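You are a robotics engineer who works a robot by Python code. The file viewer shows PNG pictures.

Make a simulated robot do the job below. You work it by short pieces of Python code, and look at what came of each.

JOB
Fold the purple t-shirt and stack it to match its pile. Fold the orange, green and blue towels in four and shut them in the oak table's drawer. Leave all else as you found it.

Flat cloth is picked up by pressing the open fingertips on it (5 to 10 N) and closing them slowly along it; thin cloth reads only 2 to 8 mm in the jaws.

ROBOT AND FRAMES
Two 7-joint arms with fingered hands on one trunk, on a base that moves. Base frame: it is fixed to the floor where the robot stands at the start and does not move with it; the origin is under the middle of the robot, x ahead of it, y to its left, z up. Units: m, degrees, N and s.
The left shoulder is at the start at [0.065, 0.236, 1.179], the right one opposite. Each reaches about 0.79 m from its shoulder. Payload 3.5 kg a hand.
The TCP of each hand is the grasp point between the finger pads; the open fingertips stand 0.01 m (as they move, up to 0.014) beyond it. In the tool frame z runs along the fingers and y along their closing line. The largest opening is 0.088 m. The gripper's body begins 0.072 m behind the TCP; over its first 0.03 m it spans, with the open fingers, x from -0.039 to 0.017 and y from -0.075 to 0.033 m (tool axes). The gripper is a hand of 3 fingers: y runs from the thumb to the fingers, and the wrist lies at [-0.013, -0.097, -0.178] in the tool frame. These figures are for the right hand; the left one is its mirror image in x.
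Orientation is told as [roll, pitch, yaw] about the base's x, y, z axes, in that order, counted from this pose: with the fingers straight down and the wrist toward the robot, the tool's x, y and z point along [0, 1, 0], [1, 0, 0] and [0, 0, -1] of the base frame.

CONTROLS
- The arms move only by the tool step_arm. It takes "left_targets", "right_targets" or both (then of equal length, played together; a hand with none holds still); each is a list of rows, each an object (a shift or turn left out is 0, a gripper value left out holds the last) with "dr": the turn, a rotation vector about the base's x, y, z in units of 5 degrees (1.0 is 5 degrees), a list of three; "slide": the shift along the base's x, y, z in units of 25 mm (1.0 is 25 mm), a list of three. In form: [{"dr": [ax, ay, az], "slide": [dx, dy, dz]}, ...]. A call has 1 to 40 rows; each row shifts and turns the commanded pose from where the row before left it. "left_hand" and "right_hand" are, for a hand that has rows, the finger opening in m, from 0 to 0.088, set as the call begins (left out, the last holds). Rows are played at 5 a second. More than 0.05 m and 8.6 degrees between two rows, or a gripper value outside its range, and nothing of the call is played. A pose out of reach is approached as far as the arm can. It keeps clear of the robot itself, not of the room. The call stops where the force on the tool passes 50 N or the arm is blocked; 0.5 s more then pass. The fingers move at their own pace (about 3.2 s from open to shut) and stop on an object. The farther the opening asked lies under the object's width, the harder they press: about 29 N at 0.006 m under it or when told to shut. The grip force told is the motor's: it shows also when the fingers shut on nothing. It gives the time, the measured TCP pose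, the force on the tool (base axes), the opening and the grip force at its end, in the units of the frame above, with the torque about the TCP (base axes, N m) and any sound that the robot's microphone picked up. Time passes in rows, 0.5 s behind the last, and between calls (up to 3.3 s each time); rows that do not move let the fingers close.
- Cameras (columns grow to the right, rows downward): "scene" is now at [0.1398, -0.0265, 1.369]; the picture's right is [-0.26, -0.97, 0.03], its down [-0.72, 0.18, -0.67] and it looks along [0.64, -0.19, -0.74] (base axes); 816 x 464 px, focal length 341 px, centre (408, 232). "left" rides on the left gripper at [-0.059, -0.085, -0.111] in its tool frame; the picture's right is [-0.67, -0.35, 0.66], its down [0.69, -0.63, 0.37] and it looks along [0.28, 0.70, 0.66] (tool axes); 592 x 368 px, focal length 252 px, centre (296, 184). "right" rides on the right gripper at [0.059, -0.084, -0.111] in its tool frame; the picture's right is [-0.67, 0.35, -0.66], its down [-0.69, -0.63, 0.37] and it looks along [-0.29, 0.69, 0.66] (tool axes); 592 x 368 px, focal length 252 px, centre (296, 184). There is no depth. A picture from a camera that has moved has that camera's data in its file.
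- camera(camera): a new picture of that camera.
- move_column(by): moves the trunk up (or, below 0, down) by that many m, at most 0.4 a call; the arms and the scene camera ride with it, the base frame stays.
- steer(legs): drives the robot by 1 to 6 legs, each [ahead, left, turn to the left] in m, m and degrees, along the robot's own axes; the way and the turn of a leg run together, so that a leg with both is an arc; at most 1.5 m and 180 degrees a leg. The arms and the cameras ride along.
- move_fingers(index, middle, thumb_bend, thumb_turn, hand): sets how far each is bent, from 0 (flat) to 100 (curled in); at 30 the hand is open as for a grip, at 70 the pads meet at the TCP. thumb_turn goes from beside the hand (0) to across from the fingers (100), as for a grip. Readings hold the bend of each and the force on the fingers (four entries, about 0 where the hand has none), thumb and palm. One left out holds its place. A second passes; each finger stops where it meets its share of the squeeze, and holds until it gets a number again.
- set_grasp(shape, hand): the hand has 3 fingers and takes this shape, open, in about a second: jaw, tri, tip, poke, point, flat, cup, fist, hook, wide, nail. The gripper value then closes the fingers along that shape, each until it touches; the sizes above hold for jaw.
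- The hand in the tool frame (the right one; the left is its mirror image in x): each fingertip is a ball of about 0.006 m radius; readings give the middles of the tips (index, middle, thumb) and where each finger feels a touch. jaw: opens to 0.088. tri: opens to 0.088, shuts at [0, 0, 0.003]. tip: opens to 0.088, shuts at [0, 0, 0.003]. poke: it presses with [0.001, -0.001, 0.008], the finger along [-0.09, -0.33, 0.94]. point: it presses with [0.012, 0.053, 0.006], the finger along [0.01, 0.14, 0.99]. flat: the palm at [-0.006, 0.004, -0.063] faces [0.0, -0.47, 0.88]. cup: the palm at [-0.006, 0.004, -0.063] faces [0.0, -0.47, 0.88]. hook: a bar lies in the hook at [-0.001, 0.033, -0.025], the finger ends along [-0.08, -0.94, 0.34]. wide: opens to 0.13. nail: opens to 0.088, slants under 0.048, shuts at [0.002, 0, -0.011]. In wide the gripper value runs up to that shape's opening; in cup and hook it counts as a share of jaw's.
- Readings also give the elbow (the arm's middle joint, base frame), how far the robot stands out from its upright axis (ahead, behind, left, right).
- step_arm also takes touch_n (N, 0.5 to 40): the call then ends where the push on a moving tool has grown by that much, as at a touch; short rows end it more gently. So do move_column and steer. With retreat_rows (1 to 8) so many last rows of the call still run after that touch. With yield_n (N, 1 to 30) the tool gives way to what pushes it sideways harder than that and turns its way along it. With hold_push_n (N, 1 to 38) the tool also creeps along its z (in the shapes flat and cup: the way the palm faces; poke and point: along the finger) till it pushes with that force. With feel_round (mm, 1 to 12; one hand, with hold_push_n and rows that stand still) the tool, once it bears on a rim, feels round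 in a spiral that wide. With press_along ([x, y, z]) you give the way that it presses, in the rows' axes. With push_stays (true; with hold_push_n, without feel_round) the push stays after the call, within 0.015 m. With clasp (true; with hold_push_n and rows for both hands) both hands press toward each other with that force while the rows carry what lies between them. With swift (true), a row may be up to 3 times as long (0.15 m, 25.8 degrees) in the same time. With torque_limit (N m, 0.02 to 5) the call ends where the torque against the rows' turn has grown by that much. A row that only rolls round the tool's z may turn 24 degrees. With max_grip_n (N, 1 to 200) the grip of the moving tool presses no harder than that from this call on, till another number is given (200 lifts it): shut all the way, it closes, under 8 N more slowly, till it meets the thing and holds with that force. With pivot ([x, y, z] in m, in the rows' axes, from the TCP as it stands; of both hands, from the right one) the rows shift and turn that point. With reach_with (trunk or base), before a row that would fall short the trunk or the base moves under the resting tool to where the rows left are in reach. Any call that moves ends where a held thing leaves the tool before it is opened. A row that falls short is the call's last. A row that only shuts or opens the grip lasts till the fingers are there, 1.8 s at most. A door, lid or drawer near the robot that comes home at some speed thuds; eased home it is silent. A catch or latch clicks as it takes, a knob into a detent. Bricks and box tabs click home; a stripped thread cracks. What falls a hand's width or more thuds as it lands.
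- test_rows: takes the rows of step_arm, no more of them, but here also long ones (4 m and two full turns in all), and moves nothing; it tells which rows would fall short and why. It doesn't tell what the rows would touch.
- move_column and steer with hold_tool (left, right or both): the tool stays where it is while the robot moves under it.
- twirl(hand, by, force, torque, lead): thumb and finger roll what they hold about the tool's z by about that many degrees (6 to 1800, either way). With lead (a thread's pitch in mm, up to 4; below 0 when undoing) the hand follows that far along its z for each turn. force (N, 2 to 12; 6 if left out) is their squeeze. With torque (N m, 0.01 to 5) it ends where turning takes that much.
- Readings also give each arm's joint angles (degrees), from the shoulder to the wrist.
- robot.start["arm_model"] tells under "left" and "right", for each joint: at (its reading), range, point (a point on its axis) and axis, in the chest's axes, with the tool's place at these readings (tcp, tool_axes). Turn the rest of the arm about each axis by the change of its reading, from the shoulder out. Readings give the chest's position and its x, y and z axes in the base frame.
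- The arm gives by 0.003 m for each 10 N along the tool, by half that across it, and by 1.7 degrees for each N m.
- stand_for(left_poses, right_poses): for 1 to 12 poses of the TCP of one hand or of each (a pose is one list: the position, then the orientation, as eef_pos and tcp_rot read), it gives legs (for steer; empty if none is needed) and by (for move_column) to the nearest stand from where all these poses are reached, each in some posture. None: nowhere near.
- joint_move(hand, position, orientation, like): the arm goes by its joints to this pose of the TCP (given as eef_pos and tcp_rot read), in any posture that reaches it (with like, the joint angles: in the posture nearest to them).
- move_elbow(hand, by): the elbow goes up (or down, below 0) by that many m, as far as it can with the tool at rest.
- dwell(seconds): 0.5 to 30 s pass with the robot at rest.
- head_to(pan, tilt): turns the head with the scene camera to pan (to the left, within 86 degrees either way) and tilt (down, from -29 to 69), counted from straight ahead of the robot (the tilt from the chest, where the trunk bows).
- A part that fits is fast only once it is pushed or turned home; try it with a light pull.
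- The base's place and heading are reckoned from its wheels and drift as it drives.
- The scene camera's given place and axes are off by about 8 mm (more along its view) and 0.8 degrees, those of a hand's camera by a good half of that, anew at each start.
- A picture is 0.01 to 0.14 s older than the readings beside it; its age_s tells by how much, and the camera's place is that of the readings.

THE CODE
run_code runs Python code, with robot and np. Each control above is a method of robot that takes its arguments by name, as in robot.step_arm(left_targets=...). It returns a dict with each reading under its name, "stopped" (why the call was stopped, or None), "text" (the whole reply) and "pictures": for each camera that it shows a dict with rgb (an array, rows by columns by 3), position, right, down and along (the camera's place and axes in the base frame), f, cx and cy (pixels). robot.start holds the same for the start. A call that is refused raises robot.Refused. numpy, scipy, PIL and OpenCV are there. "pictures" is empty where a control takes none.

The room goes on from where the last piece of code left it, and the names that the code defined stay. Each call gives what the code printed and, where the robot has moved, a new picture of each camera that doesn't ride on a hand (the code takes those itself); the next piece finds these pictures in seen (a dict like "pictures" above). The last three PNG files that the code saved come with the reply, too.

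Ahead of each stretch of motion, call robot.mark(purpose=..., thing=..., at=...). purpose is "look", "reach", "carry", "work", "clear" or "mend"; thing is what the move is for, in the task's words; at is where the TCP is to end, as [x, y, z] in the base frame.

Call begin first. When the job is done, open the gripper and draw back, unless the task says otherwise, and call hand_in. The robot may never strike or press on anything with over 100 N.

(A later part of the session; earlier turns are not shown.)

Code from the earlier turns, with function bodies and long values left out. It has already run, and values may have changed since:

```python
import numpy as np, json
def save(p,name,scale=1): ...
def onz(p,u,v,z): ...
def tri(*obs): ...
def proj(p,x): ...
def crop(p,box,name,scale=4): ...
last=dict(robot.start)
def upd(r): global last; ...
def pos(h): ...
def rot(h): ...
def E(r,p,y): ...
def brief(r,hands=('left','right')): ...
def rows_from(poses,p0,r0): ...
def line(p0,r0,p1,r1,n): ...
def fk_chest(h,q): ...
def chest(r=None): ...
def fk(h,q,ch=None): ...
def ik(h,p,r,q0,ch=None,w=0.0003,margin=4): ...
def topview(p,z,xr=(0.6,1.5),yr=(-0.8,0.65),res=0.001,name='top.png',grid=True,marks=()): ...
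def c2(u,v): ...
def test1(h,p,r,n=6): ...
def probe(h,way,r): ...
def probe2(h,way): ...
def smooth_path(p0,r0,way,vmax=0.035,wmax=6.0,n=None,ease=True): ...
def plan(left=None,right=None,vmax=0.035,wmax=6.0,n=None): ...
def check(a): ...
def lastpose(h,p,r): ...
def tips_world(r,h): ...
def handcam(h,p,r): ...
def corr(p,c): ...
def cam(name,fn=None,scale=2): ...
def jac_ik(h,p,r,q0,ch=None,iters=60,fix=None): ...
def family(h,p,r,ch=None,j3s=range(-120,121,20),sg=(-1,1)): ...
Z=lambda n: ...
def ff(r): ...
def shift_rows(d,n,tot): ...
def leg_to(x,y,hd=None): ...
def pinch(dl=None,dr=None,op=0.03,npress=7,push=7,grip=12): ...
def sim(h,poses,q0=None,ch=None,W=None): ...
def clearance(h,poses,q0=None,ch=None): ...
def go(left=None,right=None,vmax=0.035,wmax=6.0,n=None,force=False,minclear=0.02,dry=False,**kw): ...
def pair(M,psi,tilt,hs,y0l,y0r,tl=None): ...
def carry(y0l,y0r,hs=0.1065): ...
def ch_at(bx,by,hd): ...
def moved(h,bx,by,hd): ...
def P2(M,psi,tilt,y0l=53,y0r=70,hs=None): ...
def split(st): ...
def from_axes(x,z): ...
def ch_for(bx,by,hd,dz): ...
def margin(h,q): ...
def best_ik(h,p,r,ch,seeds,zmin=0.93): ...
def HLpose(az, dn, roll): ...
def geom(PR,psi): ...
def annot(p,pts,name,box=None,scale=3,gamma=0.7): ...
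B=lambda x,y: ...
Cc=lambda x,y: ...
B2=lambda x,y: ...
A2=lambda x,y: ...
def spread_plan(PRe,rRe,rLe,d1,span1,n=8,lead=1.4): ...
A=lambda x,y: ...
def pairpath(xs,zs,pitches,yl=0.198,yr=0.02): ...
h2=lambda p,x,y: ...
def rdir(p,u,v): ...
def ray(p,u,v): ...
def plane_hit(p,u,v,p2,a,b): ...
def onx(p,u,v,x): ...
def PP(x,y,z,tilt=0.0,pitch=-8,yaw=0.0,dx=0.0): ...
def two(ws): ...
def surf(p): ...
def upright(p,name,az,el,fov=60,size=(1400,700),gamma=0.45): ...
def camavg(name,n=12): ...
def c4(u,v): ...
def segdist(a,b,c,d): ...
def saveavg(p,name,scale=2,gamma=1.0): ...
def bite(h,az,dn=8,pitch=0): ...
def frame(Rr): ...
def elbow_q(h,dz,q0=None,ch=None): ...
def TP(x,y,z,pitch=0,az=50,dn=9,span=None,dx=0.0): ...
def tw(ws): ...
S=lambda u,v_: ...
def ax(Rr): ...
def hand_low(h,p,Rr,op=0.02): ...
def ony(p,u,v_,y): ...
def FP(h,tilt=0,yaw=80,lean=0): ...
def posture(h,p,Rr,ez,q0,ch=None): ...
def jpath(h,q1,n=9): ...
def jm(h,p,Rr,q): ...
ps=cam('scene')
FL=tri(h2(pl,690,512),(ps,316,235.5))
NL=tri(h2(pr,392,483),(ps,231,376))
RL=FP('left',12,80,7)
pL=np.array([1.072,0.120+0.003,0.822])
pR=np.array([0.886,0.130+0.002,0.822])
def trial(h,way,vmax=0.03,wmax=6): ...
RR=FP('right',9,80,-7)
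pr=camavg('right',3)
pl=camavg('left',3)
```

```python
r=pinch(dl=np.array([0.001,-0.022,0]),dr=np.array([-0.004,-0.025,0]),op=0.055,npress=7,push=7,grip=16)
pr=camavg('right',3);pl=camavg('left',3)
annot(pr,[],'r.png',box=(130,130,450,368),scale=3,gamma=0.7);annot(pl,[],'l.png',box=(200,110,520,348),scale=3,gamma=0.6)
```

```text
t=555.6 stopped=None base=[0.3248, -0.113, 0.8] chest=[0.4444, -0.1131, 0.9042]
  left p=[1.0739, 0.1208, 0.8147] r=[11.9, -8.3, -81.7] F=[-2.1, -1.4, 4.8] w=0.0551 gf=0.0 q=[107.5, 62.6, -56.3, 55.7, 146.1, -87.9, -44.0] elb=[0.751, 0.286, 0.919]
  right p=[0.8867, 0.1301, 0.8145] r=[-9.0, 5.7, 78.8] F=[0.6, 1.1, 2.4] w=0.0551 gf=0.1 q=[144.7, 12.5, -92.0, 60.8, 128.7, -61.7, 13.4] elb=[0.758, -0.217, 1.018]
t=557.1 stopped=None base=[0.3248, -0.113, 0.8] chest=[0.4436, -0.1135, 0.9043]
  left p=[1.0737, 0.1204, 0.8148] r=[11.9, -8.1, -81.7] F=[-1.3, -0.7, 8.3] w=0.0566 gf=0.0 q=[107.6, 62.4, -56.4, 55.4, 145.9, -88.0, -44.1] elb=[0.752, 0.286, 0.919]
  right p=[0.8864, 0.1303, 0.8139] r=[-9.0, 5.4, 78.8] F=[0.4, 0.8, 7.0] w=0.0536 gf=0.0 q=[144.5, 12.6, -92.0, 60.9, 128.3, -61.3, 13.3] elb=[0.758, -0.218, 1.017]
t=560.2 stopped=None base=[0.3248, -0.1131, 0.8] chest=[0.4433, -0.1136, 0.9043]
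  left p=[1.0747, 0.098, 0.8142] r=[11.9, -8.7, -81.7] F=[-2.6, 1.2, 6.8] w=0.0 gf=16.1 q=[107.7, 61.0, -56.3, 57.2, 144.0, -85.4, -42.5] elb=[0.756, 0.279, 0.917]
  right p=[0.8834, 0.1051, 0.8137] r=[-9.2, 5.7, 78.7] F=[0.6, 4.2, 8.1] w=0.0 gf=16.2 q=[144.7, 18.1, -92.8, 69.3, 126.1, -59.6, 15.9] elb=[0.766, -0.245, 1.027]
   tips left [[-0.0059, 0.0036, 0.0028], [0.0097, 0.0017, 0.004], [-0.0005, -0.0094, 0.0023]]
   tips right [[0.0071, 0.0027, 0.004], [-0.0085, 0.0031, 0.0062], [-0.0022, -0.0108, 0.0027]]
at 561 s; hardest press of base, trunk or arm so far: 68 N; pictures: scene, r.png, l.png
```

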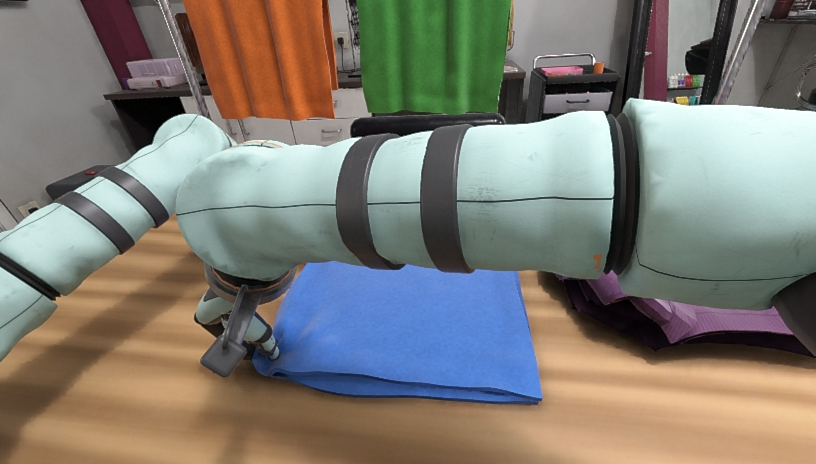

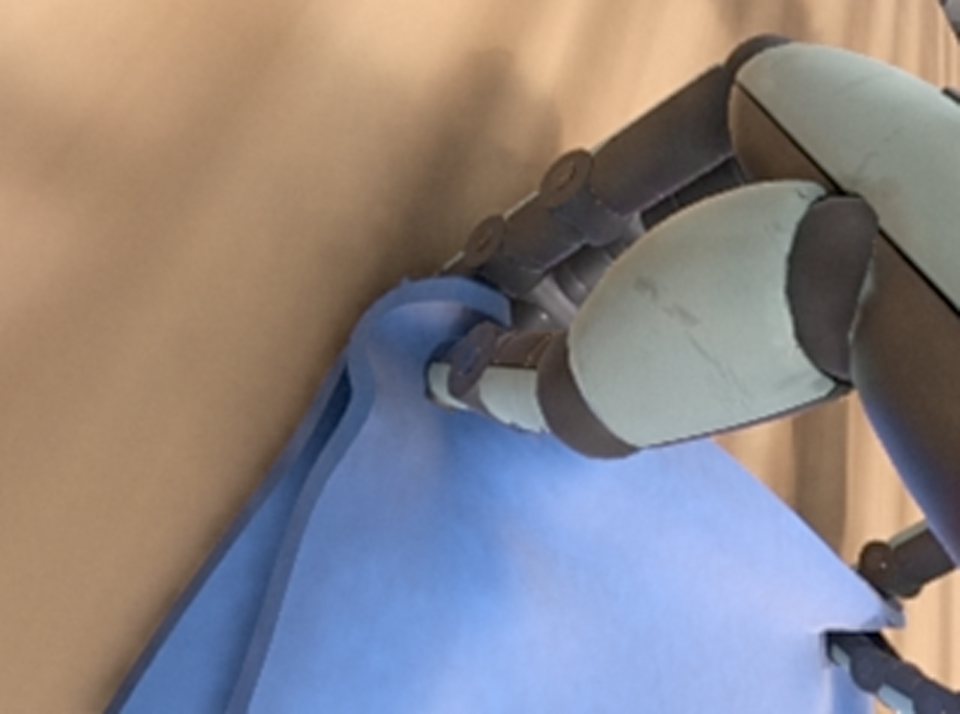

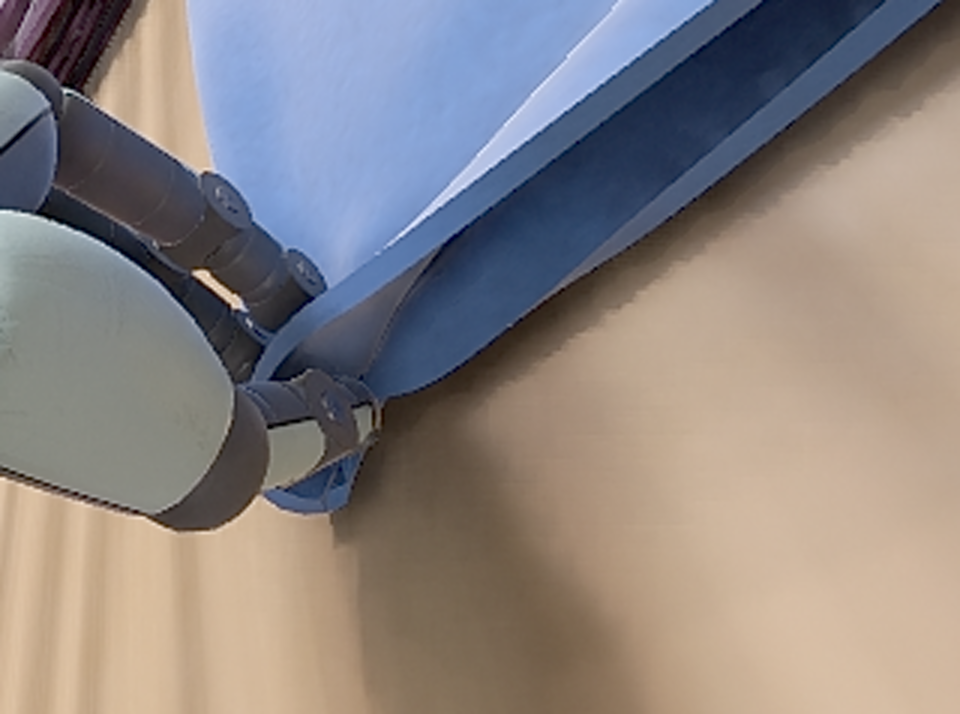

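```python
robot.mark(purpose='work',thing='blue towel',at=[0.884,0.03,0.905])
xl,xr=1.076,0.883
def pair2(y,z,dy=0.0,RL_=None,RR_=None): return dict(left=(np.array([xl,y-0.006+dy,z]),RL if RL_ is None else RL_),right=(np.array([xr,y,z]),RR if RR_ is None else RR_))
RL=FP('left',14,82,4);RR=FP('right',7,82,-2)
w1=[pair2(0.088,0.855),pair2(0.035,0.902)]
w2=[pair2(-0.04,0.908),pair2(-0.105,0.872),pair2(-0.138,0.836)]
go(**tw(w1+w2),vmax=0.018,dry=True)
r=go(**tw(w1),vmax=0.016)
ps=camavg('scene',2);pr=camavg('right',3);pl=camavg('left',3)
saveavg(pr,'r.png');saveavg(pl,'l.png')
```

```text
clear left 0.056 (0, np.float64(0.0)) end q [122.  33. -66.  47. 129. -73. -29.] elbow [0.802 0.127 0.942] maxerr 0.0003
clear right 0.154 (0, np.float64(1.0)) end q [135.  67. -87. 110. 128. -59.   3.] elbow [ 0.745 -0.492  1.02 ] maxerr 0.0003
rows 22 ok True
t=563.1 stopped=None base=[0.3248, -0.113, 0.8] chest=[0.4457, -0.1136, 0.9033]
  left p=[1.0775, 0.0295, 0.8984] r=[13.9, -5.7, -82.9] F=[-1.6, 0.7, 0.1] w=0.0004 gf=16.4 q=[121.2, 53.4, -58.1, 52.6, 140.8, -91.6, -31.4] elb=[0.775, 0.229, 0.964]
  right p=[0.8834, 0.0349, 0.8982] r=[-6.9, 0.7, 82.0] F=[1.2, 1.2, 0.2] w=0.0 gf=15.9 q=[146.9, 35.7, -86.0, 81.5, 133.6, -64.2, 11.5] elb=[0.767, -0.332, 1.06]
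at 563 s; hardest press of base, trunk or arm so far: 68 N; pictures: scene, r.png, l.png
```

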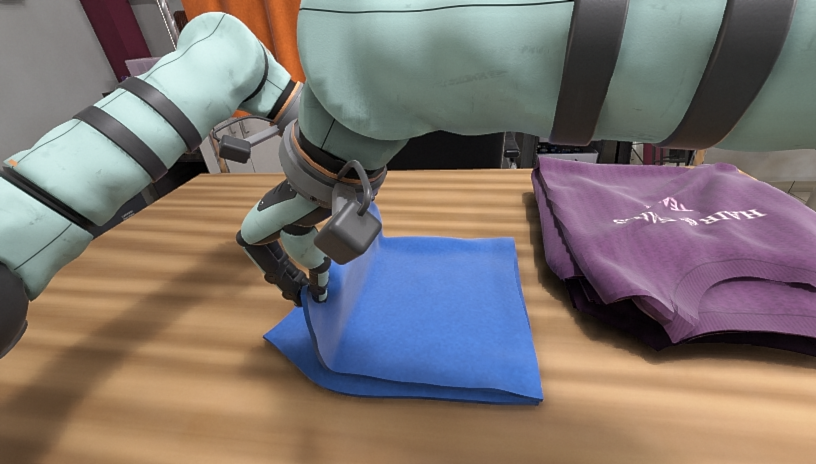

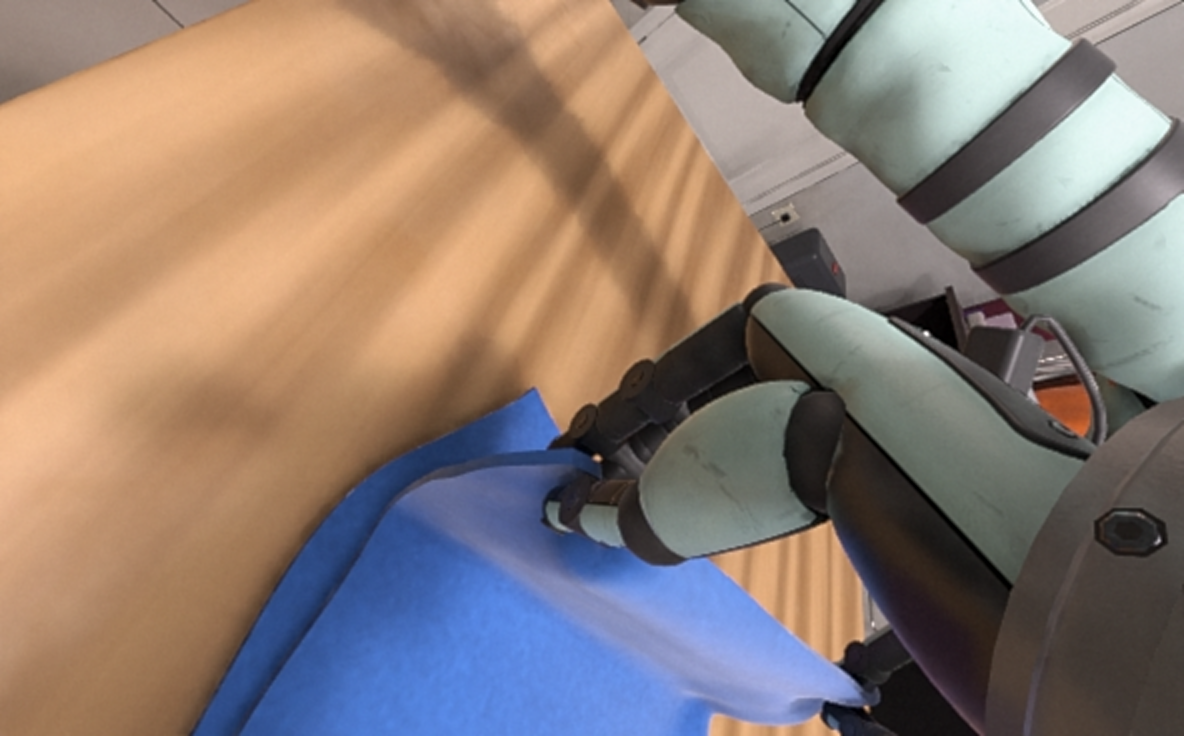

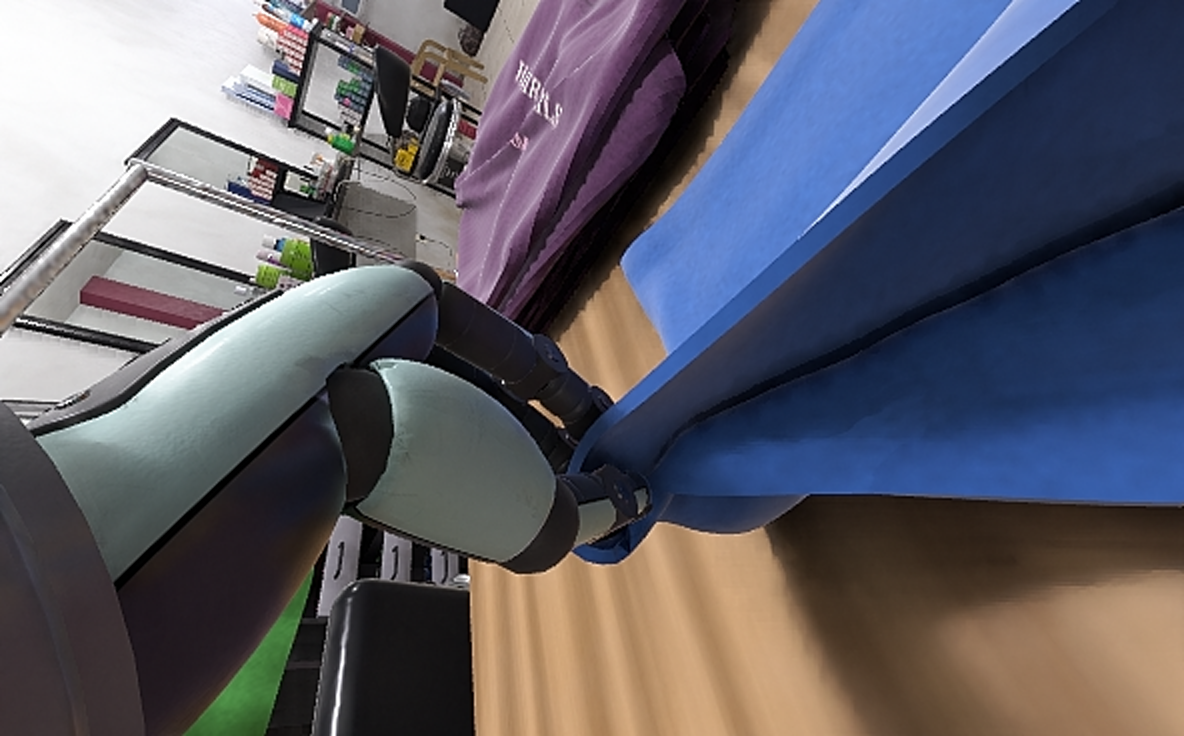

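```python
robot.mark(purpose='work',thing='blue towel',at=[0.884,-0.125,0.855])
w2=[pair2(-0.03,0.912,-0.012),pair2(-0.09,0.885,-0.012),pair2(-0.125,0.853,-0.005)]
r=go(**tw(w2),vmax=0.014)
ps=camavg('scene',2);pr=camavg('right',3);pl=camavg('left',3)
annot(ps,[],'s.png',box=(280,180,620,430),scale=4,gamma=0.8);saveavg(pr,'r.png');saveavg(pl,'l.png')
```

```text
t=567.7 stopped=None base=[0.3248, -0.113, 0.8] chest=[0.4452, -0.1149, 0.9043]
  left p=[1.0763, -0.1375, 0.8534] r=[13.8, -6.1, -83.4] F=[-0.7, -0.1, 2.2] w=0.0004 gf=15.9 q=[123.8, 34.8, -64.9, 48.8, 130.1, -75.2, -27.8] elb=[0.798, 0.133, 0.954]
  right p=[0.8829, -0.1246, 0.853] r=[-6.6, 1.2, 82.0] F=[0.9, -0.1, 0.7] w=0.0 gf=15.7 q=[137.1, 63.8, -85.1, 107.3, 130.0, -62.1, 5.6] elb=[0.747, -0.481, 1.029]
at 568 s; hardest press of base, trunk or arm so far: 68 N; pictures: scene, s.png, r.png, l.png
```

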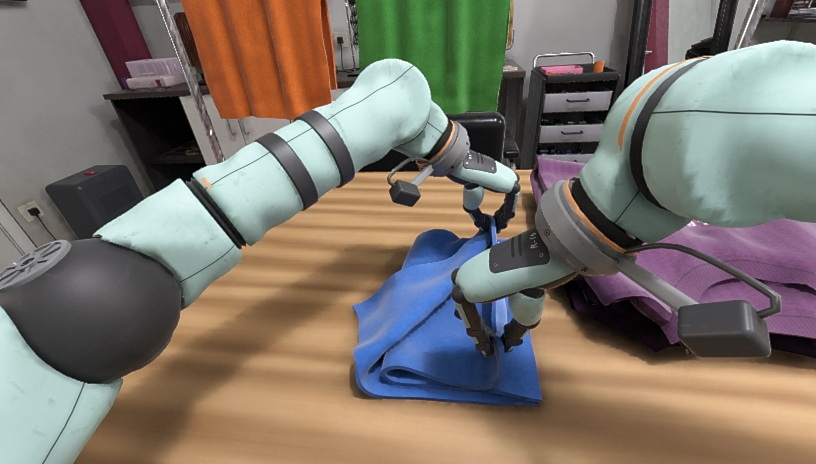

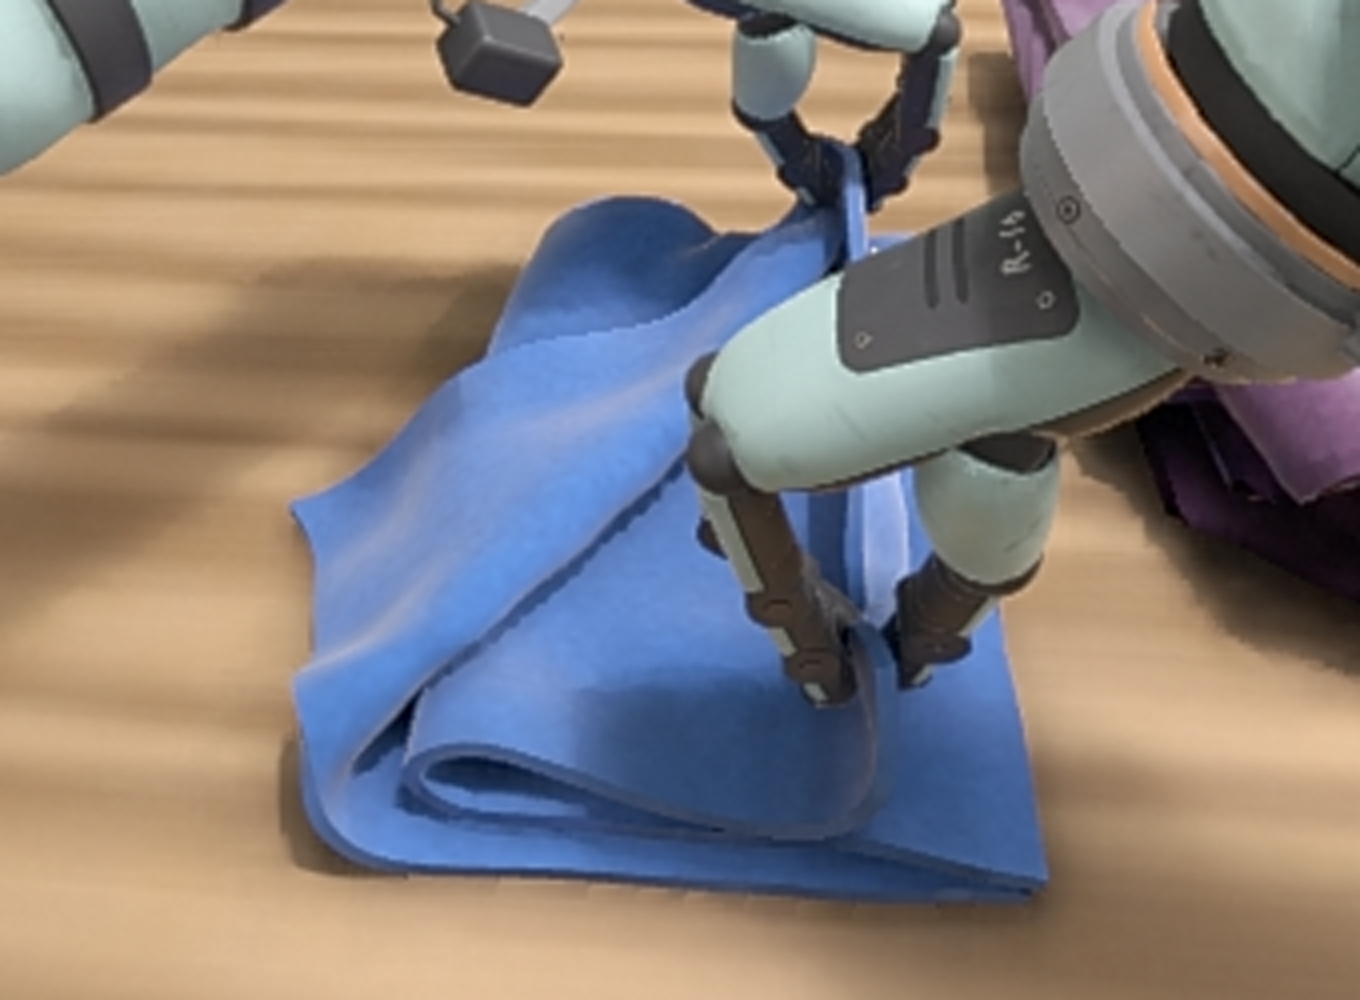

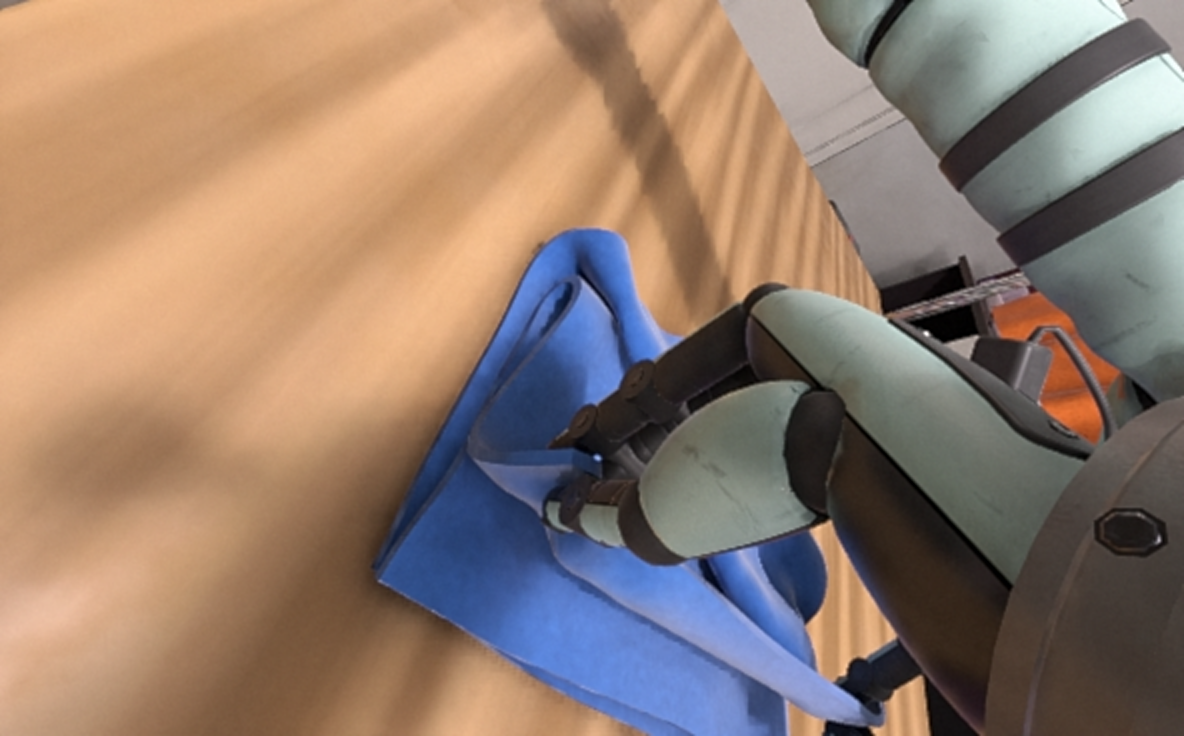

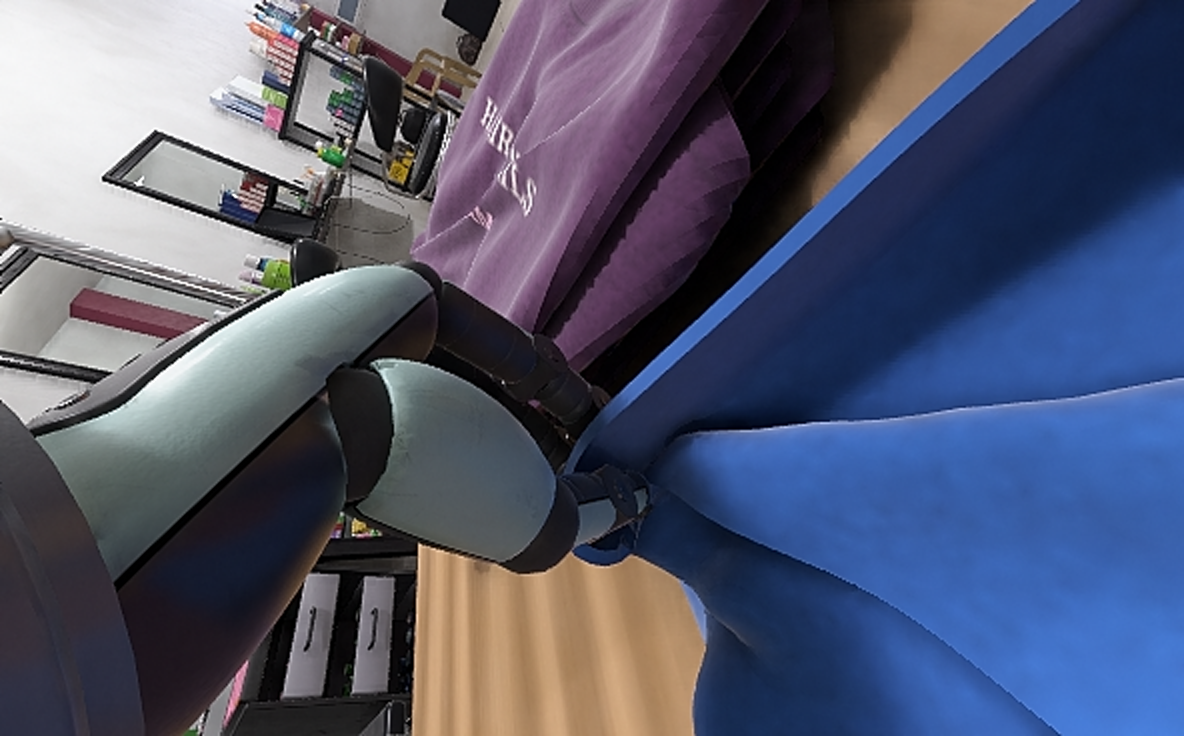

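```python
S=lambda u,v_:(ps,280+u/4,180+v_/4)
pts=[(1045,882),(850,842),(600,820),(450,815),(402,780),(440,750),(520,755),(620,795),(720,828),(810,832),(865,790),(875,700),(850,635)]
P=np.array([onx(*S(*uv),0.866) for uv in pts]);print(P.round(3));print(np.cumsum(np.linalg.norm(np.diff(P,axis=0),axis=1)).round(3))
for z in (0.825,0.835,0.845): print(z,'tip',onz(*S(292,503),z).round(3),'kink',onz(*S(296,682),z).round(3),'far bulge',onz(*S(545,235),z).round(3),onz(*S(620,198),z).round(3))
print('outer loop',onx(*S(303,790),0.855).round(3))
```

```text
[[ 0.866 -0.17   0.8  ]
 [ 0.866 -0.127  0.808]
 [ 0.866 -0.071  0.808]
 [ 0.866 -0.036  0.805]
 [ 0.866 -0.026  0.817]
 [ 0.866 -0.036  0.829]
 [ 0.866 -0.054  0.83 ]
 [ 0.866 -0.076  0.818]
 [ 0.866 -0.099  0.809]
 [ 0.866 -0.118  0.811]
 [ 0.866 -0.129  0.827]
 [ 0.866 -0.129  0.856]
 [ 0.866 -0.123  0.875]]
[0.043 0.099 0.135 0.15  0.166 0.184 0.209 0.233 0.253 0.272 0.302 0.321]
0.825 tip [0.945 0.022 0.825] kink [0.885 0.003 0.825] far bulge [ 1.085 -0.033  0.825] [ 1.111 -0.058  0.825]
0.835 tip [0.935 0.017 0.835] kink [ 0.877 -0.     0.835] far bulge [ 1.07  -0.036  0.835] [ 1.095 -0.06   0.835]
0.845 tip [0.925 0.013 0.845] kink [ 0.869 -0.004  0.845] far bulge [ 1.055 -0.038  0.845] [ 1.079 -0.061  0.845]
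outer loop [ 0.855 -0.007  0.826]
at 568 s; hardest press of base, trunk or arm so far: 68 N; pictures: none, as the robot has not moved
```

```python
r=go(left=[(np.array([1.076,-0.152,0.836]),RL)],right=[(np.array([0.883,-0.146,0.829]),RR)],vmax=0.008)
robot.mark(purpose='clear',thing='blue towel',at=[0.84,-0.22,0.93])
r=upd(robot.step_arm(left_targets=Z(2)+shift_rows(np.array([0,-0.018,0.004]),3,3),right_targets=Z(2)+shift_rows(np.array([0,-0.018,0.004]),3,3),left_hand=0.022,right_hand=0.022))
RD=FP('left',5,100,18)
wl=[(np.array([1.074,-0.176,0.875]),RL),(np.array([1.02,-0.07,0.905]),FP('left',10,90,10)),(np.array([0.945,0.035,0.875]),RD)]
wr=[(np.array([0.882,-0.175,0.865]),RR),(np.array([0.86,-0.22,0.905]),FP('right',7,60,5)),(np.array([0.84,-0.27,0.93]),FP('right',10,35,10))]
if go(left=wl,right=wr,vmax=0.025,dry=True,minclear=0.035):
    r=go(left=wl,right=wr,vmax=0.025,left_hand=0.045)
ps=camavg('scene',3);pl=camavg('left',3)
annot(ps,[],'s.png',box=(280,180,620,430),scale=4,gamma=0.8);saveavg(pl,'l.png')
```

```text
t=569.9 stopped=None base=[0.3248, -0.113, 0.8] chest=[0.4451, -0.1149, 0.9044]
  left p=[1.0749, -0.1506, 0.8352] r=[14.2, -5.5, -83.0] F=[0.1, 0.3, 1.1] w=0.0004 gf=16.0 q=[122.7, 33.4, -65.8, 49.9, 127.2, -72.4, -27.0] elb=[0.799, 0.128, 0.946]
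  right p=[0.8831, -0.1464, 0.8293] r=[-7.1, 1.0, 81.6] F=[-0.4, 1.2, 0.4] w=0.0 gf=16.1 q=[133.6, 67.7, -85.3, 111.3, 126.3, -59.5, 4.2] elb=[0.74, -0.502, 1.015]
clear left 0.056 (14, np.float64(0.0)) end q [105.  68. -50.  81. 164. -95. -33.] elbow [0.737 0.313 0.92 ] maxerr 0.0001
clear right 0.153 (0, np.float64(0.0)) end q [151. 102. -86. 139. 105. -65.  60.] elbow [ 0.6   -0.61   1.018] maxerr 0.0002
rows 15 ok True
t=575.8 stopped=None base=[0.3248, -0.1131, 0.8] chest=[0.4447, -0.1147, 0.9038]
  left p=[0.9441, 0.0354, 0.8748] r=[5.1, -17.0, -101.4] F=[-0.1, -1.7, 2.7] w=0.0444 gf=0.0 q=[101.3, 66.1, -41.9, 80.9, 161.1, -99.2, -28.9] elb=[0.735, 0.309, 0.907]
  right p=[0.8401, -0.27, 0.9303] r=[-6.0, -18.0, 36.8] F=[2.4, 1.9, 0.4] w=0.0222 gf=0.1 q=[150.2, 101.7, -85.1, 138.3, 105.6, -65.6, 60.4] elb=[0.596, -0.611, 1.02]
at 576 s; hardest press of base, trunk or arm so far: 68 N; pictures: scene, s.png, l.png
```

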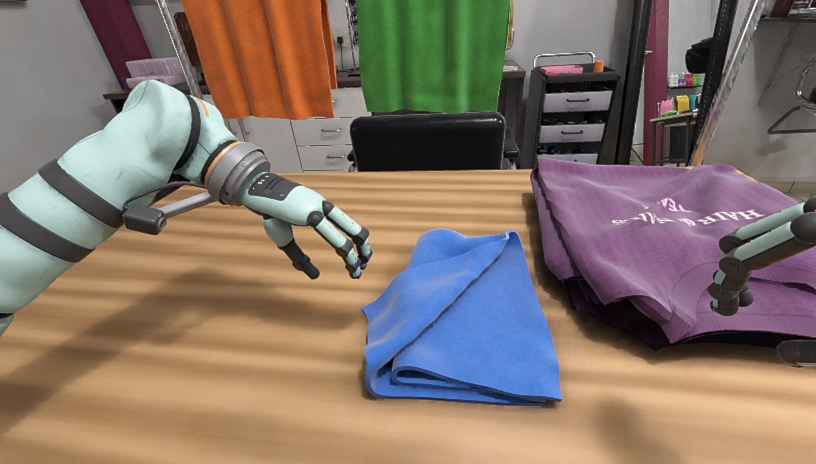

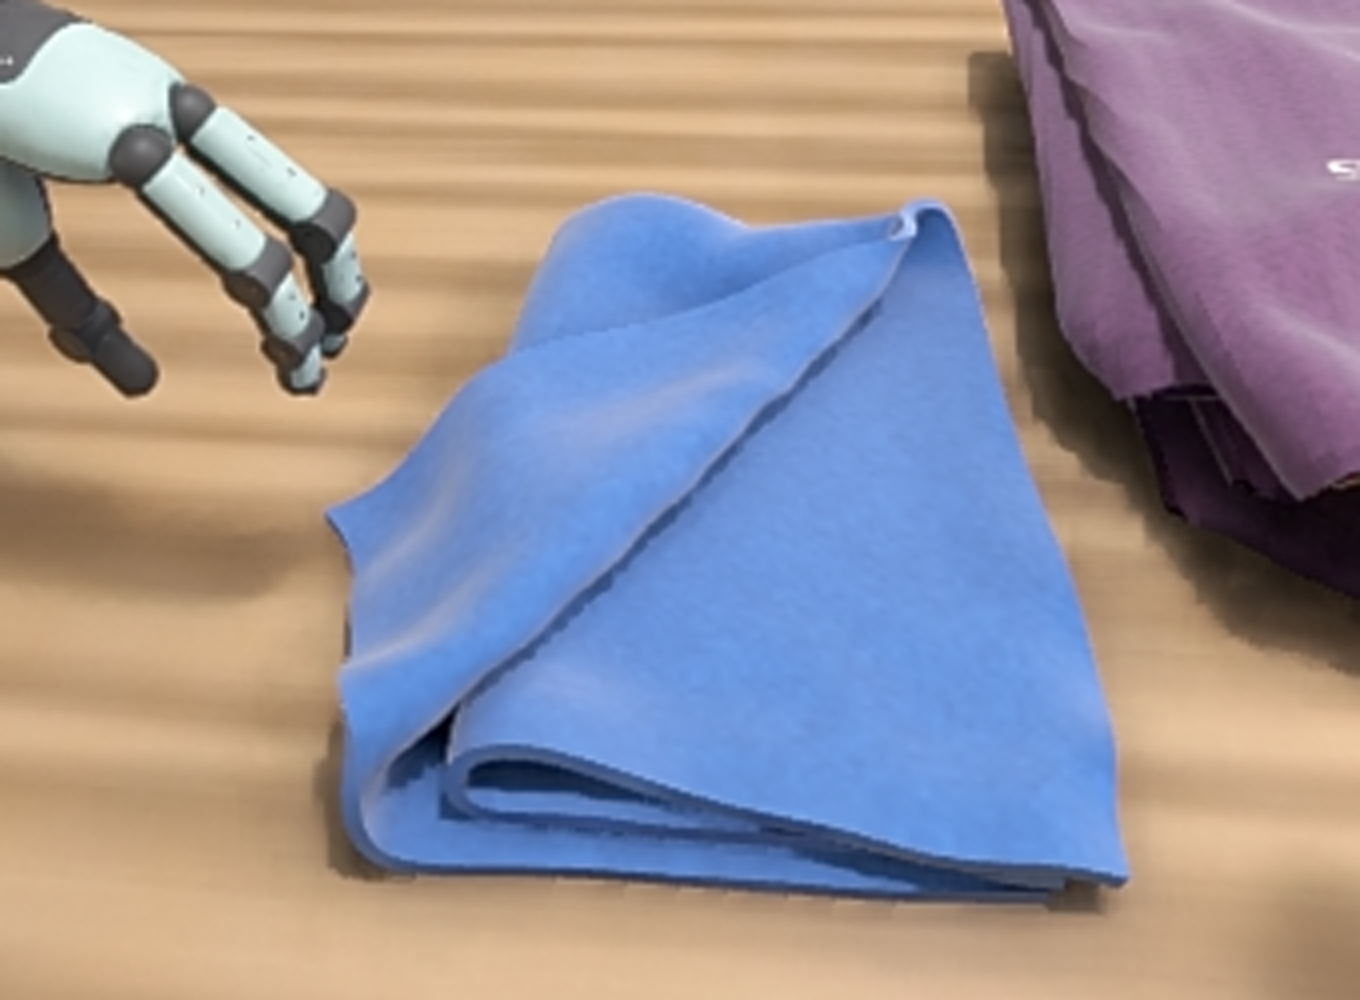

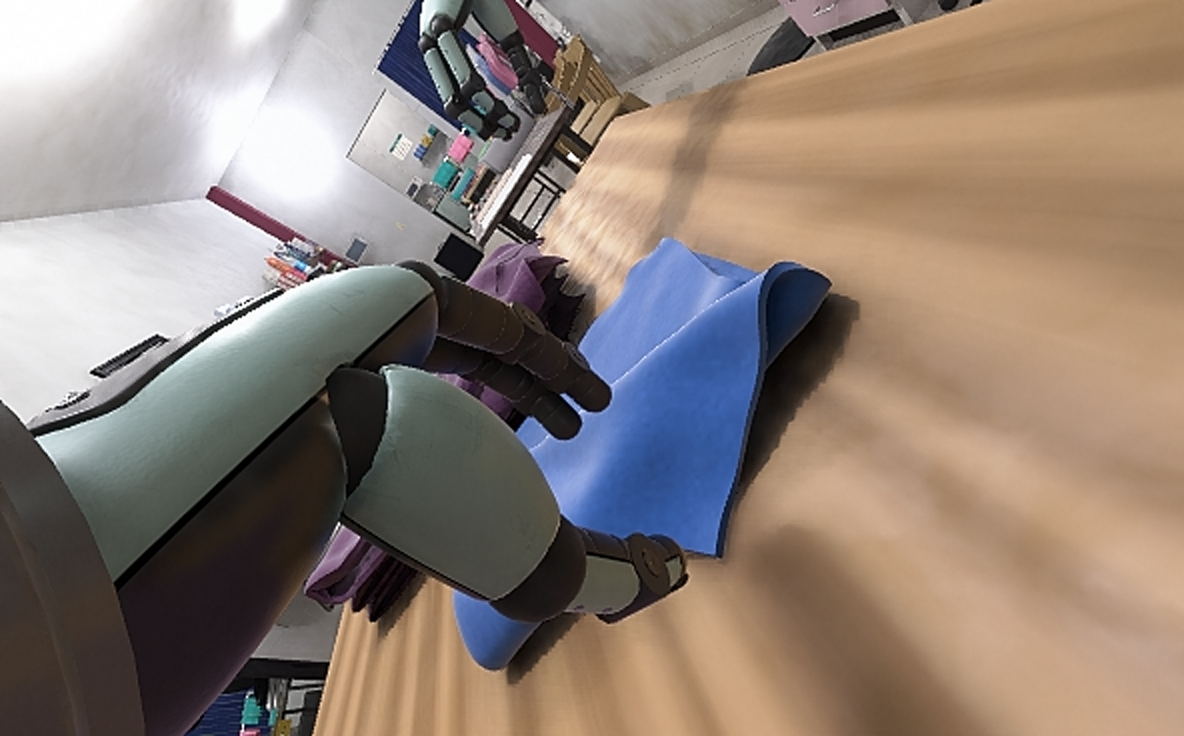

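```python
tip=tri(S(327,513),h2(pl,722,556));print(tip)
print('kink',tri(S(342,680),h2(pl,763,345)),'far edge pt',[onz(*S(*uv),0.825).round(3) for uv in ((400,465),(480,370))])
print('corner top',onz(*S(1128,880),0.812).round(3),'bottom',onz(*S(1048,897),0.804).round(3))
topview(ps,0.818,(0.78,1.18),(-0.22,0.12),0.0005,'top.png');
```

```text
(array([0.9615, 0.0202, 0.8017]), [0.0016, 0.0016])
kink (array([ 0.8866, -0.0076,  0.8243]), [0.0007, 0.0007]) far edge pt [array([ 0.961, -0.006,  0.825]), array([ 1.006, -0.022,  0.825])]
corner top [ 0.859 -0.184  0.812] bottom [ 0.859 -0.169  0.804]
at 576 s; hardest press of base, trunk or arm so far: 68 N; pictures: top.png
```

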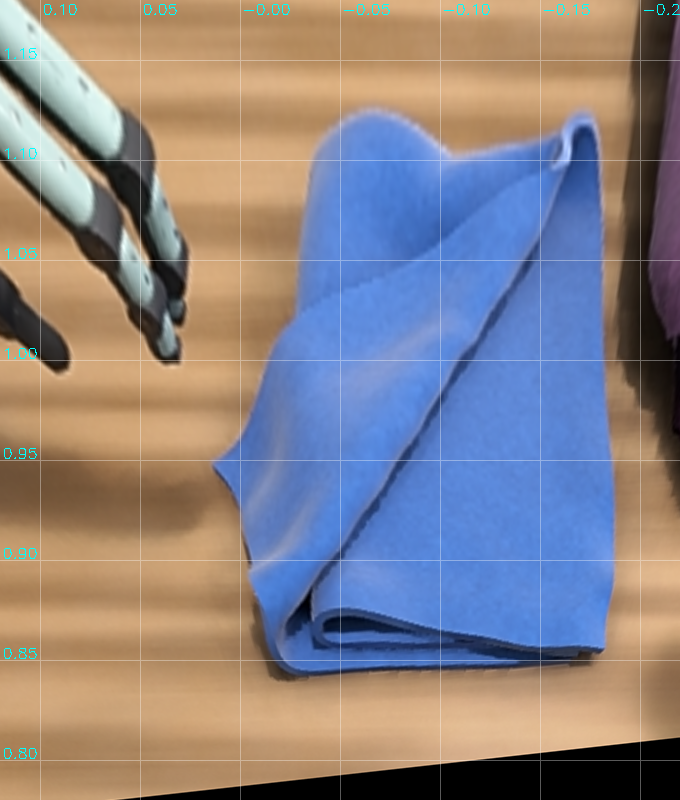

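```python
robot.mark(purpose='mend',thing='blue towel',at=[0.957,0.024,0.82])
RD=FP('left',8,84,7)
wl=[(np.array([0.955,0.028,0.84]),RD),(np.array([0.957,0.025,0.819]),RD)]
fl=[(np.array([0.95,0.005,0.86]),RD),(np.array([0.925,-0.055,0.915]),RD),(np.array([0.893,-0.12,0.895]),RD),(np.array([0.874,-0.152,0.845]),RD)]
go(left=wl+fl,vmax=0.015,dry=True)
r=go(left=wl,vmax=0.015,left_hand=0.04)
r=pinch(dl=np.array([0.001,-0.016,0]),op=0.04,npress=8,push=6,grip=15)
pl=camavg('left',3);annot(pl,[],'l.png',box=(200,110,520,348),scale=3,gamma=0.7)
```

```text
clear left 0.034 (6, np.float64(0.0)) end q [114.  52. -57. 107. 114. -71.  14.] elbow [0.782 0.234 0.928] maxerr 0.0003
rows 27 ok True
t=577.7 stopped=None base=[0.3248, -0.113, 0.8] chest=[0.4445, -0.1147, 0.9039]
  left p=[0.9569, 0.0246, 0.8195] r=[8.0, -8.0, -85.4] F=[0.1, -1.3, 0.3] w=0.04 gf=0.1 q=[97.4, 68.9, -45.1, 94.6, 135.0, -80.4, -18.6] elb=[0.723, 0.323, 0.897]
t=579.6 stopped=None base=[0.3248, -0.113, 0.8] chest=[0.4444, -0.1148, 0.9038]
  left p=[0.958, 0.0239, 0.8136] r=[8.0, -7.9, -85.5] F=[1.2, -0.7, 5.7] w=0.04 gf=0.1 q=[96.8, 68.5, -45.1, 94.5, 134.4, -80.1, -19.0] elb=[0.724, 0.322, 0.894]
t=582.1 stopped=None base=[0.3248, -0.1131, 0.8] chest=[0.444, -0.115, 0.904]
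  left p=[0.9592, 0.0073, 0.812] r=[8.0, -8.2, -85.4] F=[-2.1, -2.1, 5.8] w=0.0 gf=15.1 q=[97.6, 66.4, -45.9, 94.4, 132.3, -78.9, -17.6] elb=[0.731, 0.314, 0.892]
   tips left [[-0.0059, -0.0008, 0.0034], [0.0087, -0.0023, 0.0031], [-0.0006, 0.0023, 0.001]]
at 582 s; hardest press of base, trunk or arm so far: 68 N; pictures: scene, l.png
```

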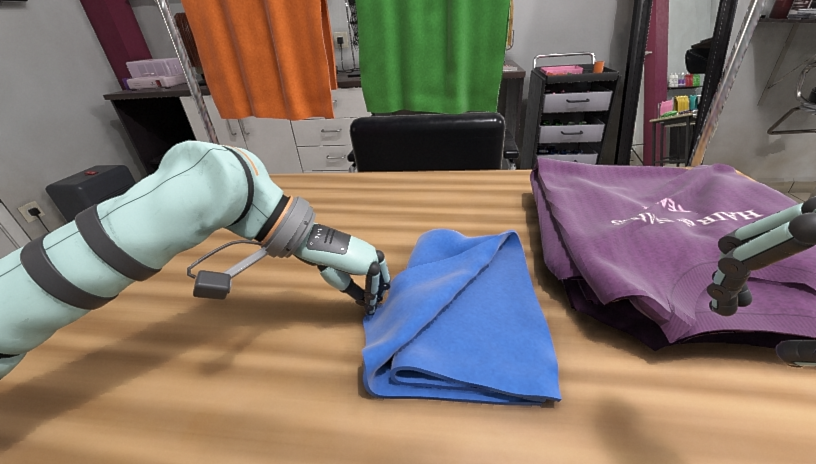

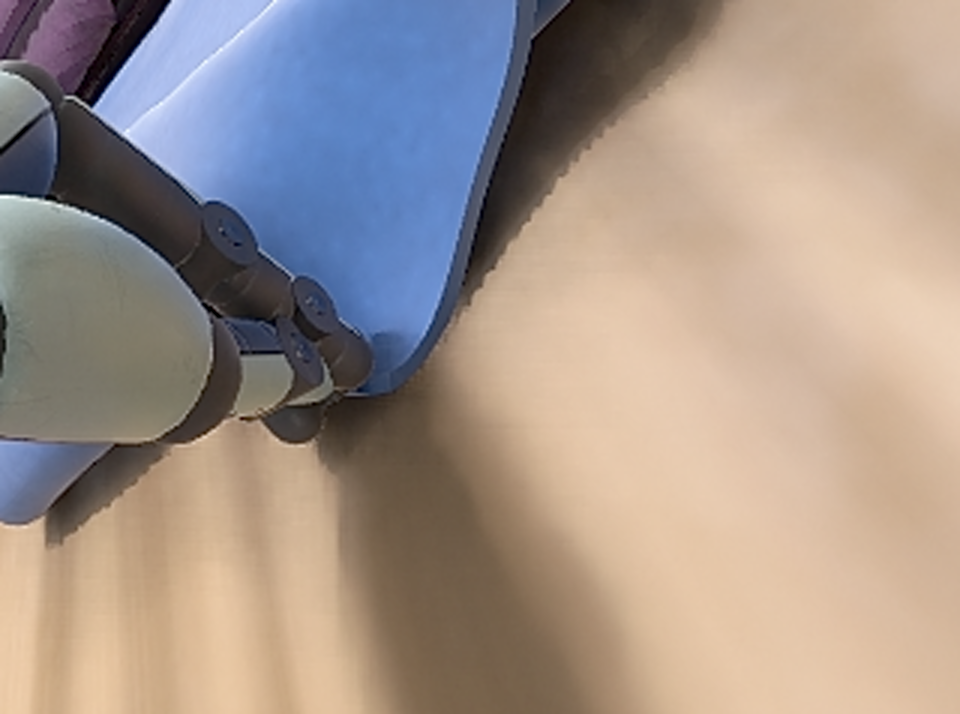

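```python
import inspect
print(brief(last) if 'brief' in globals() else last)
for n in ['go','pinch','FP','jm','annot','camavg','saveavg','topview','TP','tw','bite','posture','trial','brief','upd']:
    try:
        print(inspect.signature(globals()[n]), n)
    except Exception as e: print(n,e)
ps=camavg('scene',4); saveavg(ps,'s.png')
pl=camavg('left',4); saveavg(pl,'l.png')
```

```text
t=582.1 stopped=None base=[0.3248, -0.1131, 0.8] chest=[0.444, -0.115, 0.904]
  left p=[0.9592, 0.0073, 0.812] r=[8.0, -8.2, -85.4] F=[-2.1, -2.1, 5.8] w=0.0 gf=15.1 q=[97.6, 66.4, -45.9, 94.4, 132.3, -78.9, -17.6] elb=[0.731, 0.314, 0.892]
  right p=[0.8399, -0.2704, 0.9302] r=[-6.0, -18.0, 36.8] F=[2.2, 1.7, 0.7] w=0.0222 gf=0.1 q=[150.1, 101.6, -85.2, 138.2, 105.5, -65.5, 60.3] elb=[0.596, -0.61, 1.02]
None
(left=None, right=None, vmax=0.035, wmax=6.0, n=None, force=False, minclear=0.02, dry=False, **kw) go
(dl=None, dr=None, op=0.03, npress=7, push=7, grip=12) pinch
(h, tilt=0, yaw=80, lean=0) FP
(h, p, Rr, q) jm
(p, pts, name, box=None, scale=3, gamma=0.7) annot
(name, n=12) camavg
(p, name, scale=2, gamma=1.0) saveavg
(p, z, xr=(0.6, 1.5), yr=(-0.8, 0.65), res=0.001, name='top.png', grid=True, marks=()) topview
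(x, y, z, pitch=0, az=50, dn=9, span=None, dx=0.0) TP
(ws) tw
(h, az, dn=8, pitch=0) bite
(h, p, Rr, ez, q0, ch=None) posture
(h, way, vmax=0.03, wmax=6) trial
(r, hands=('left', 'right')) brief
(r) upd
at 582 s; hardest press of base, trunk or arm so far: 68 N; pictures: s.png, l.png
```

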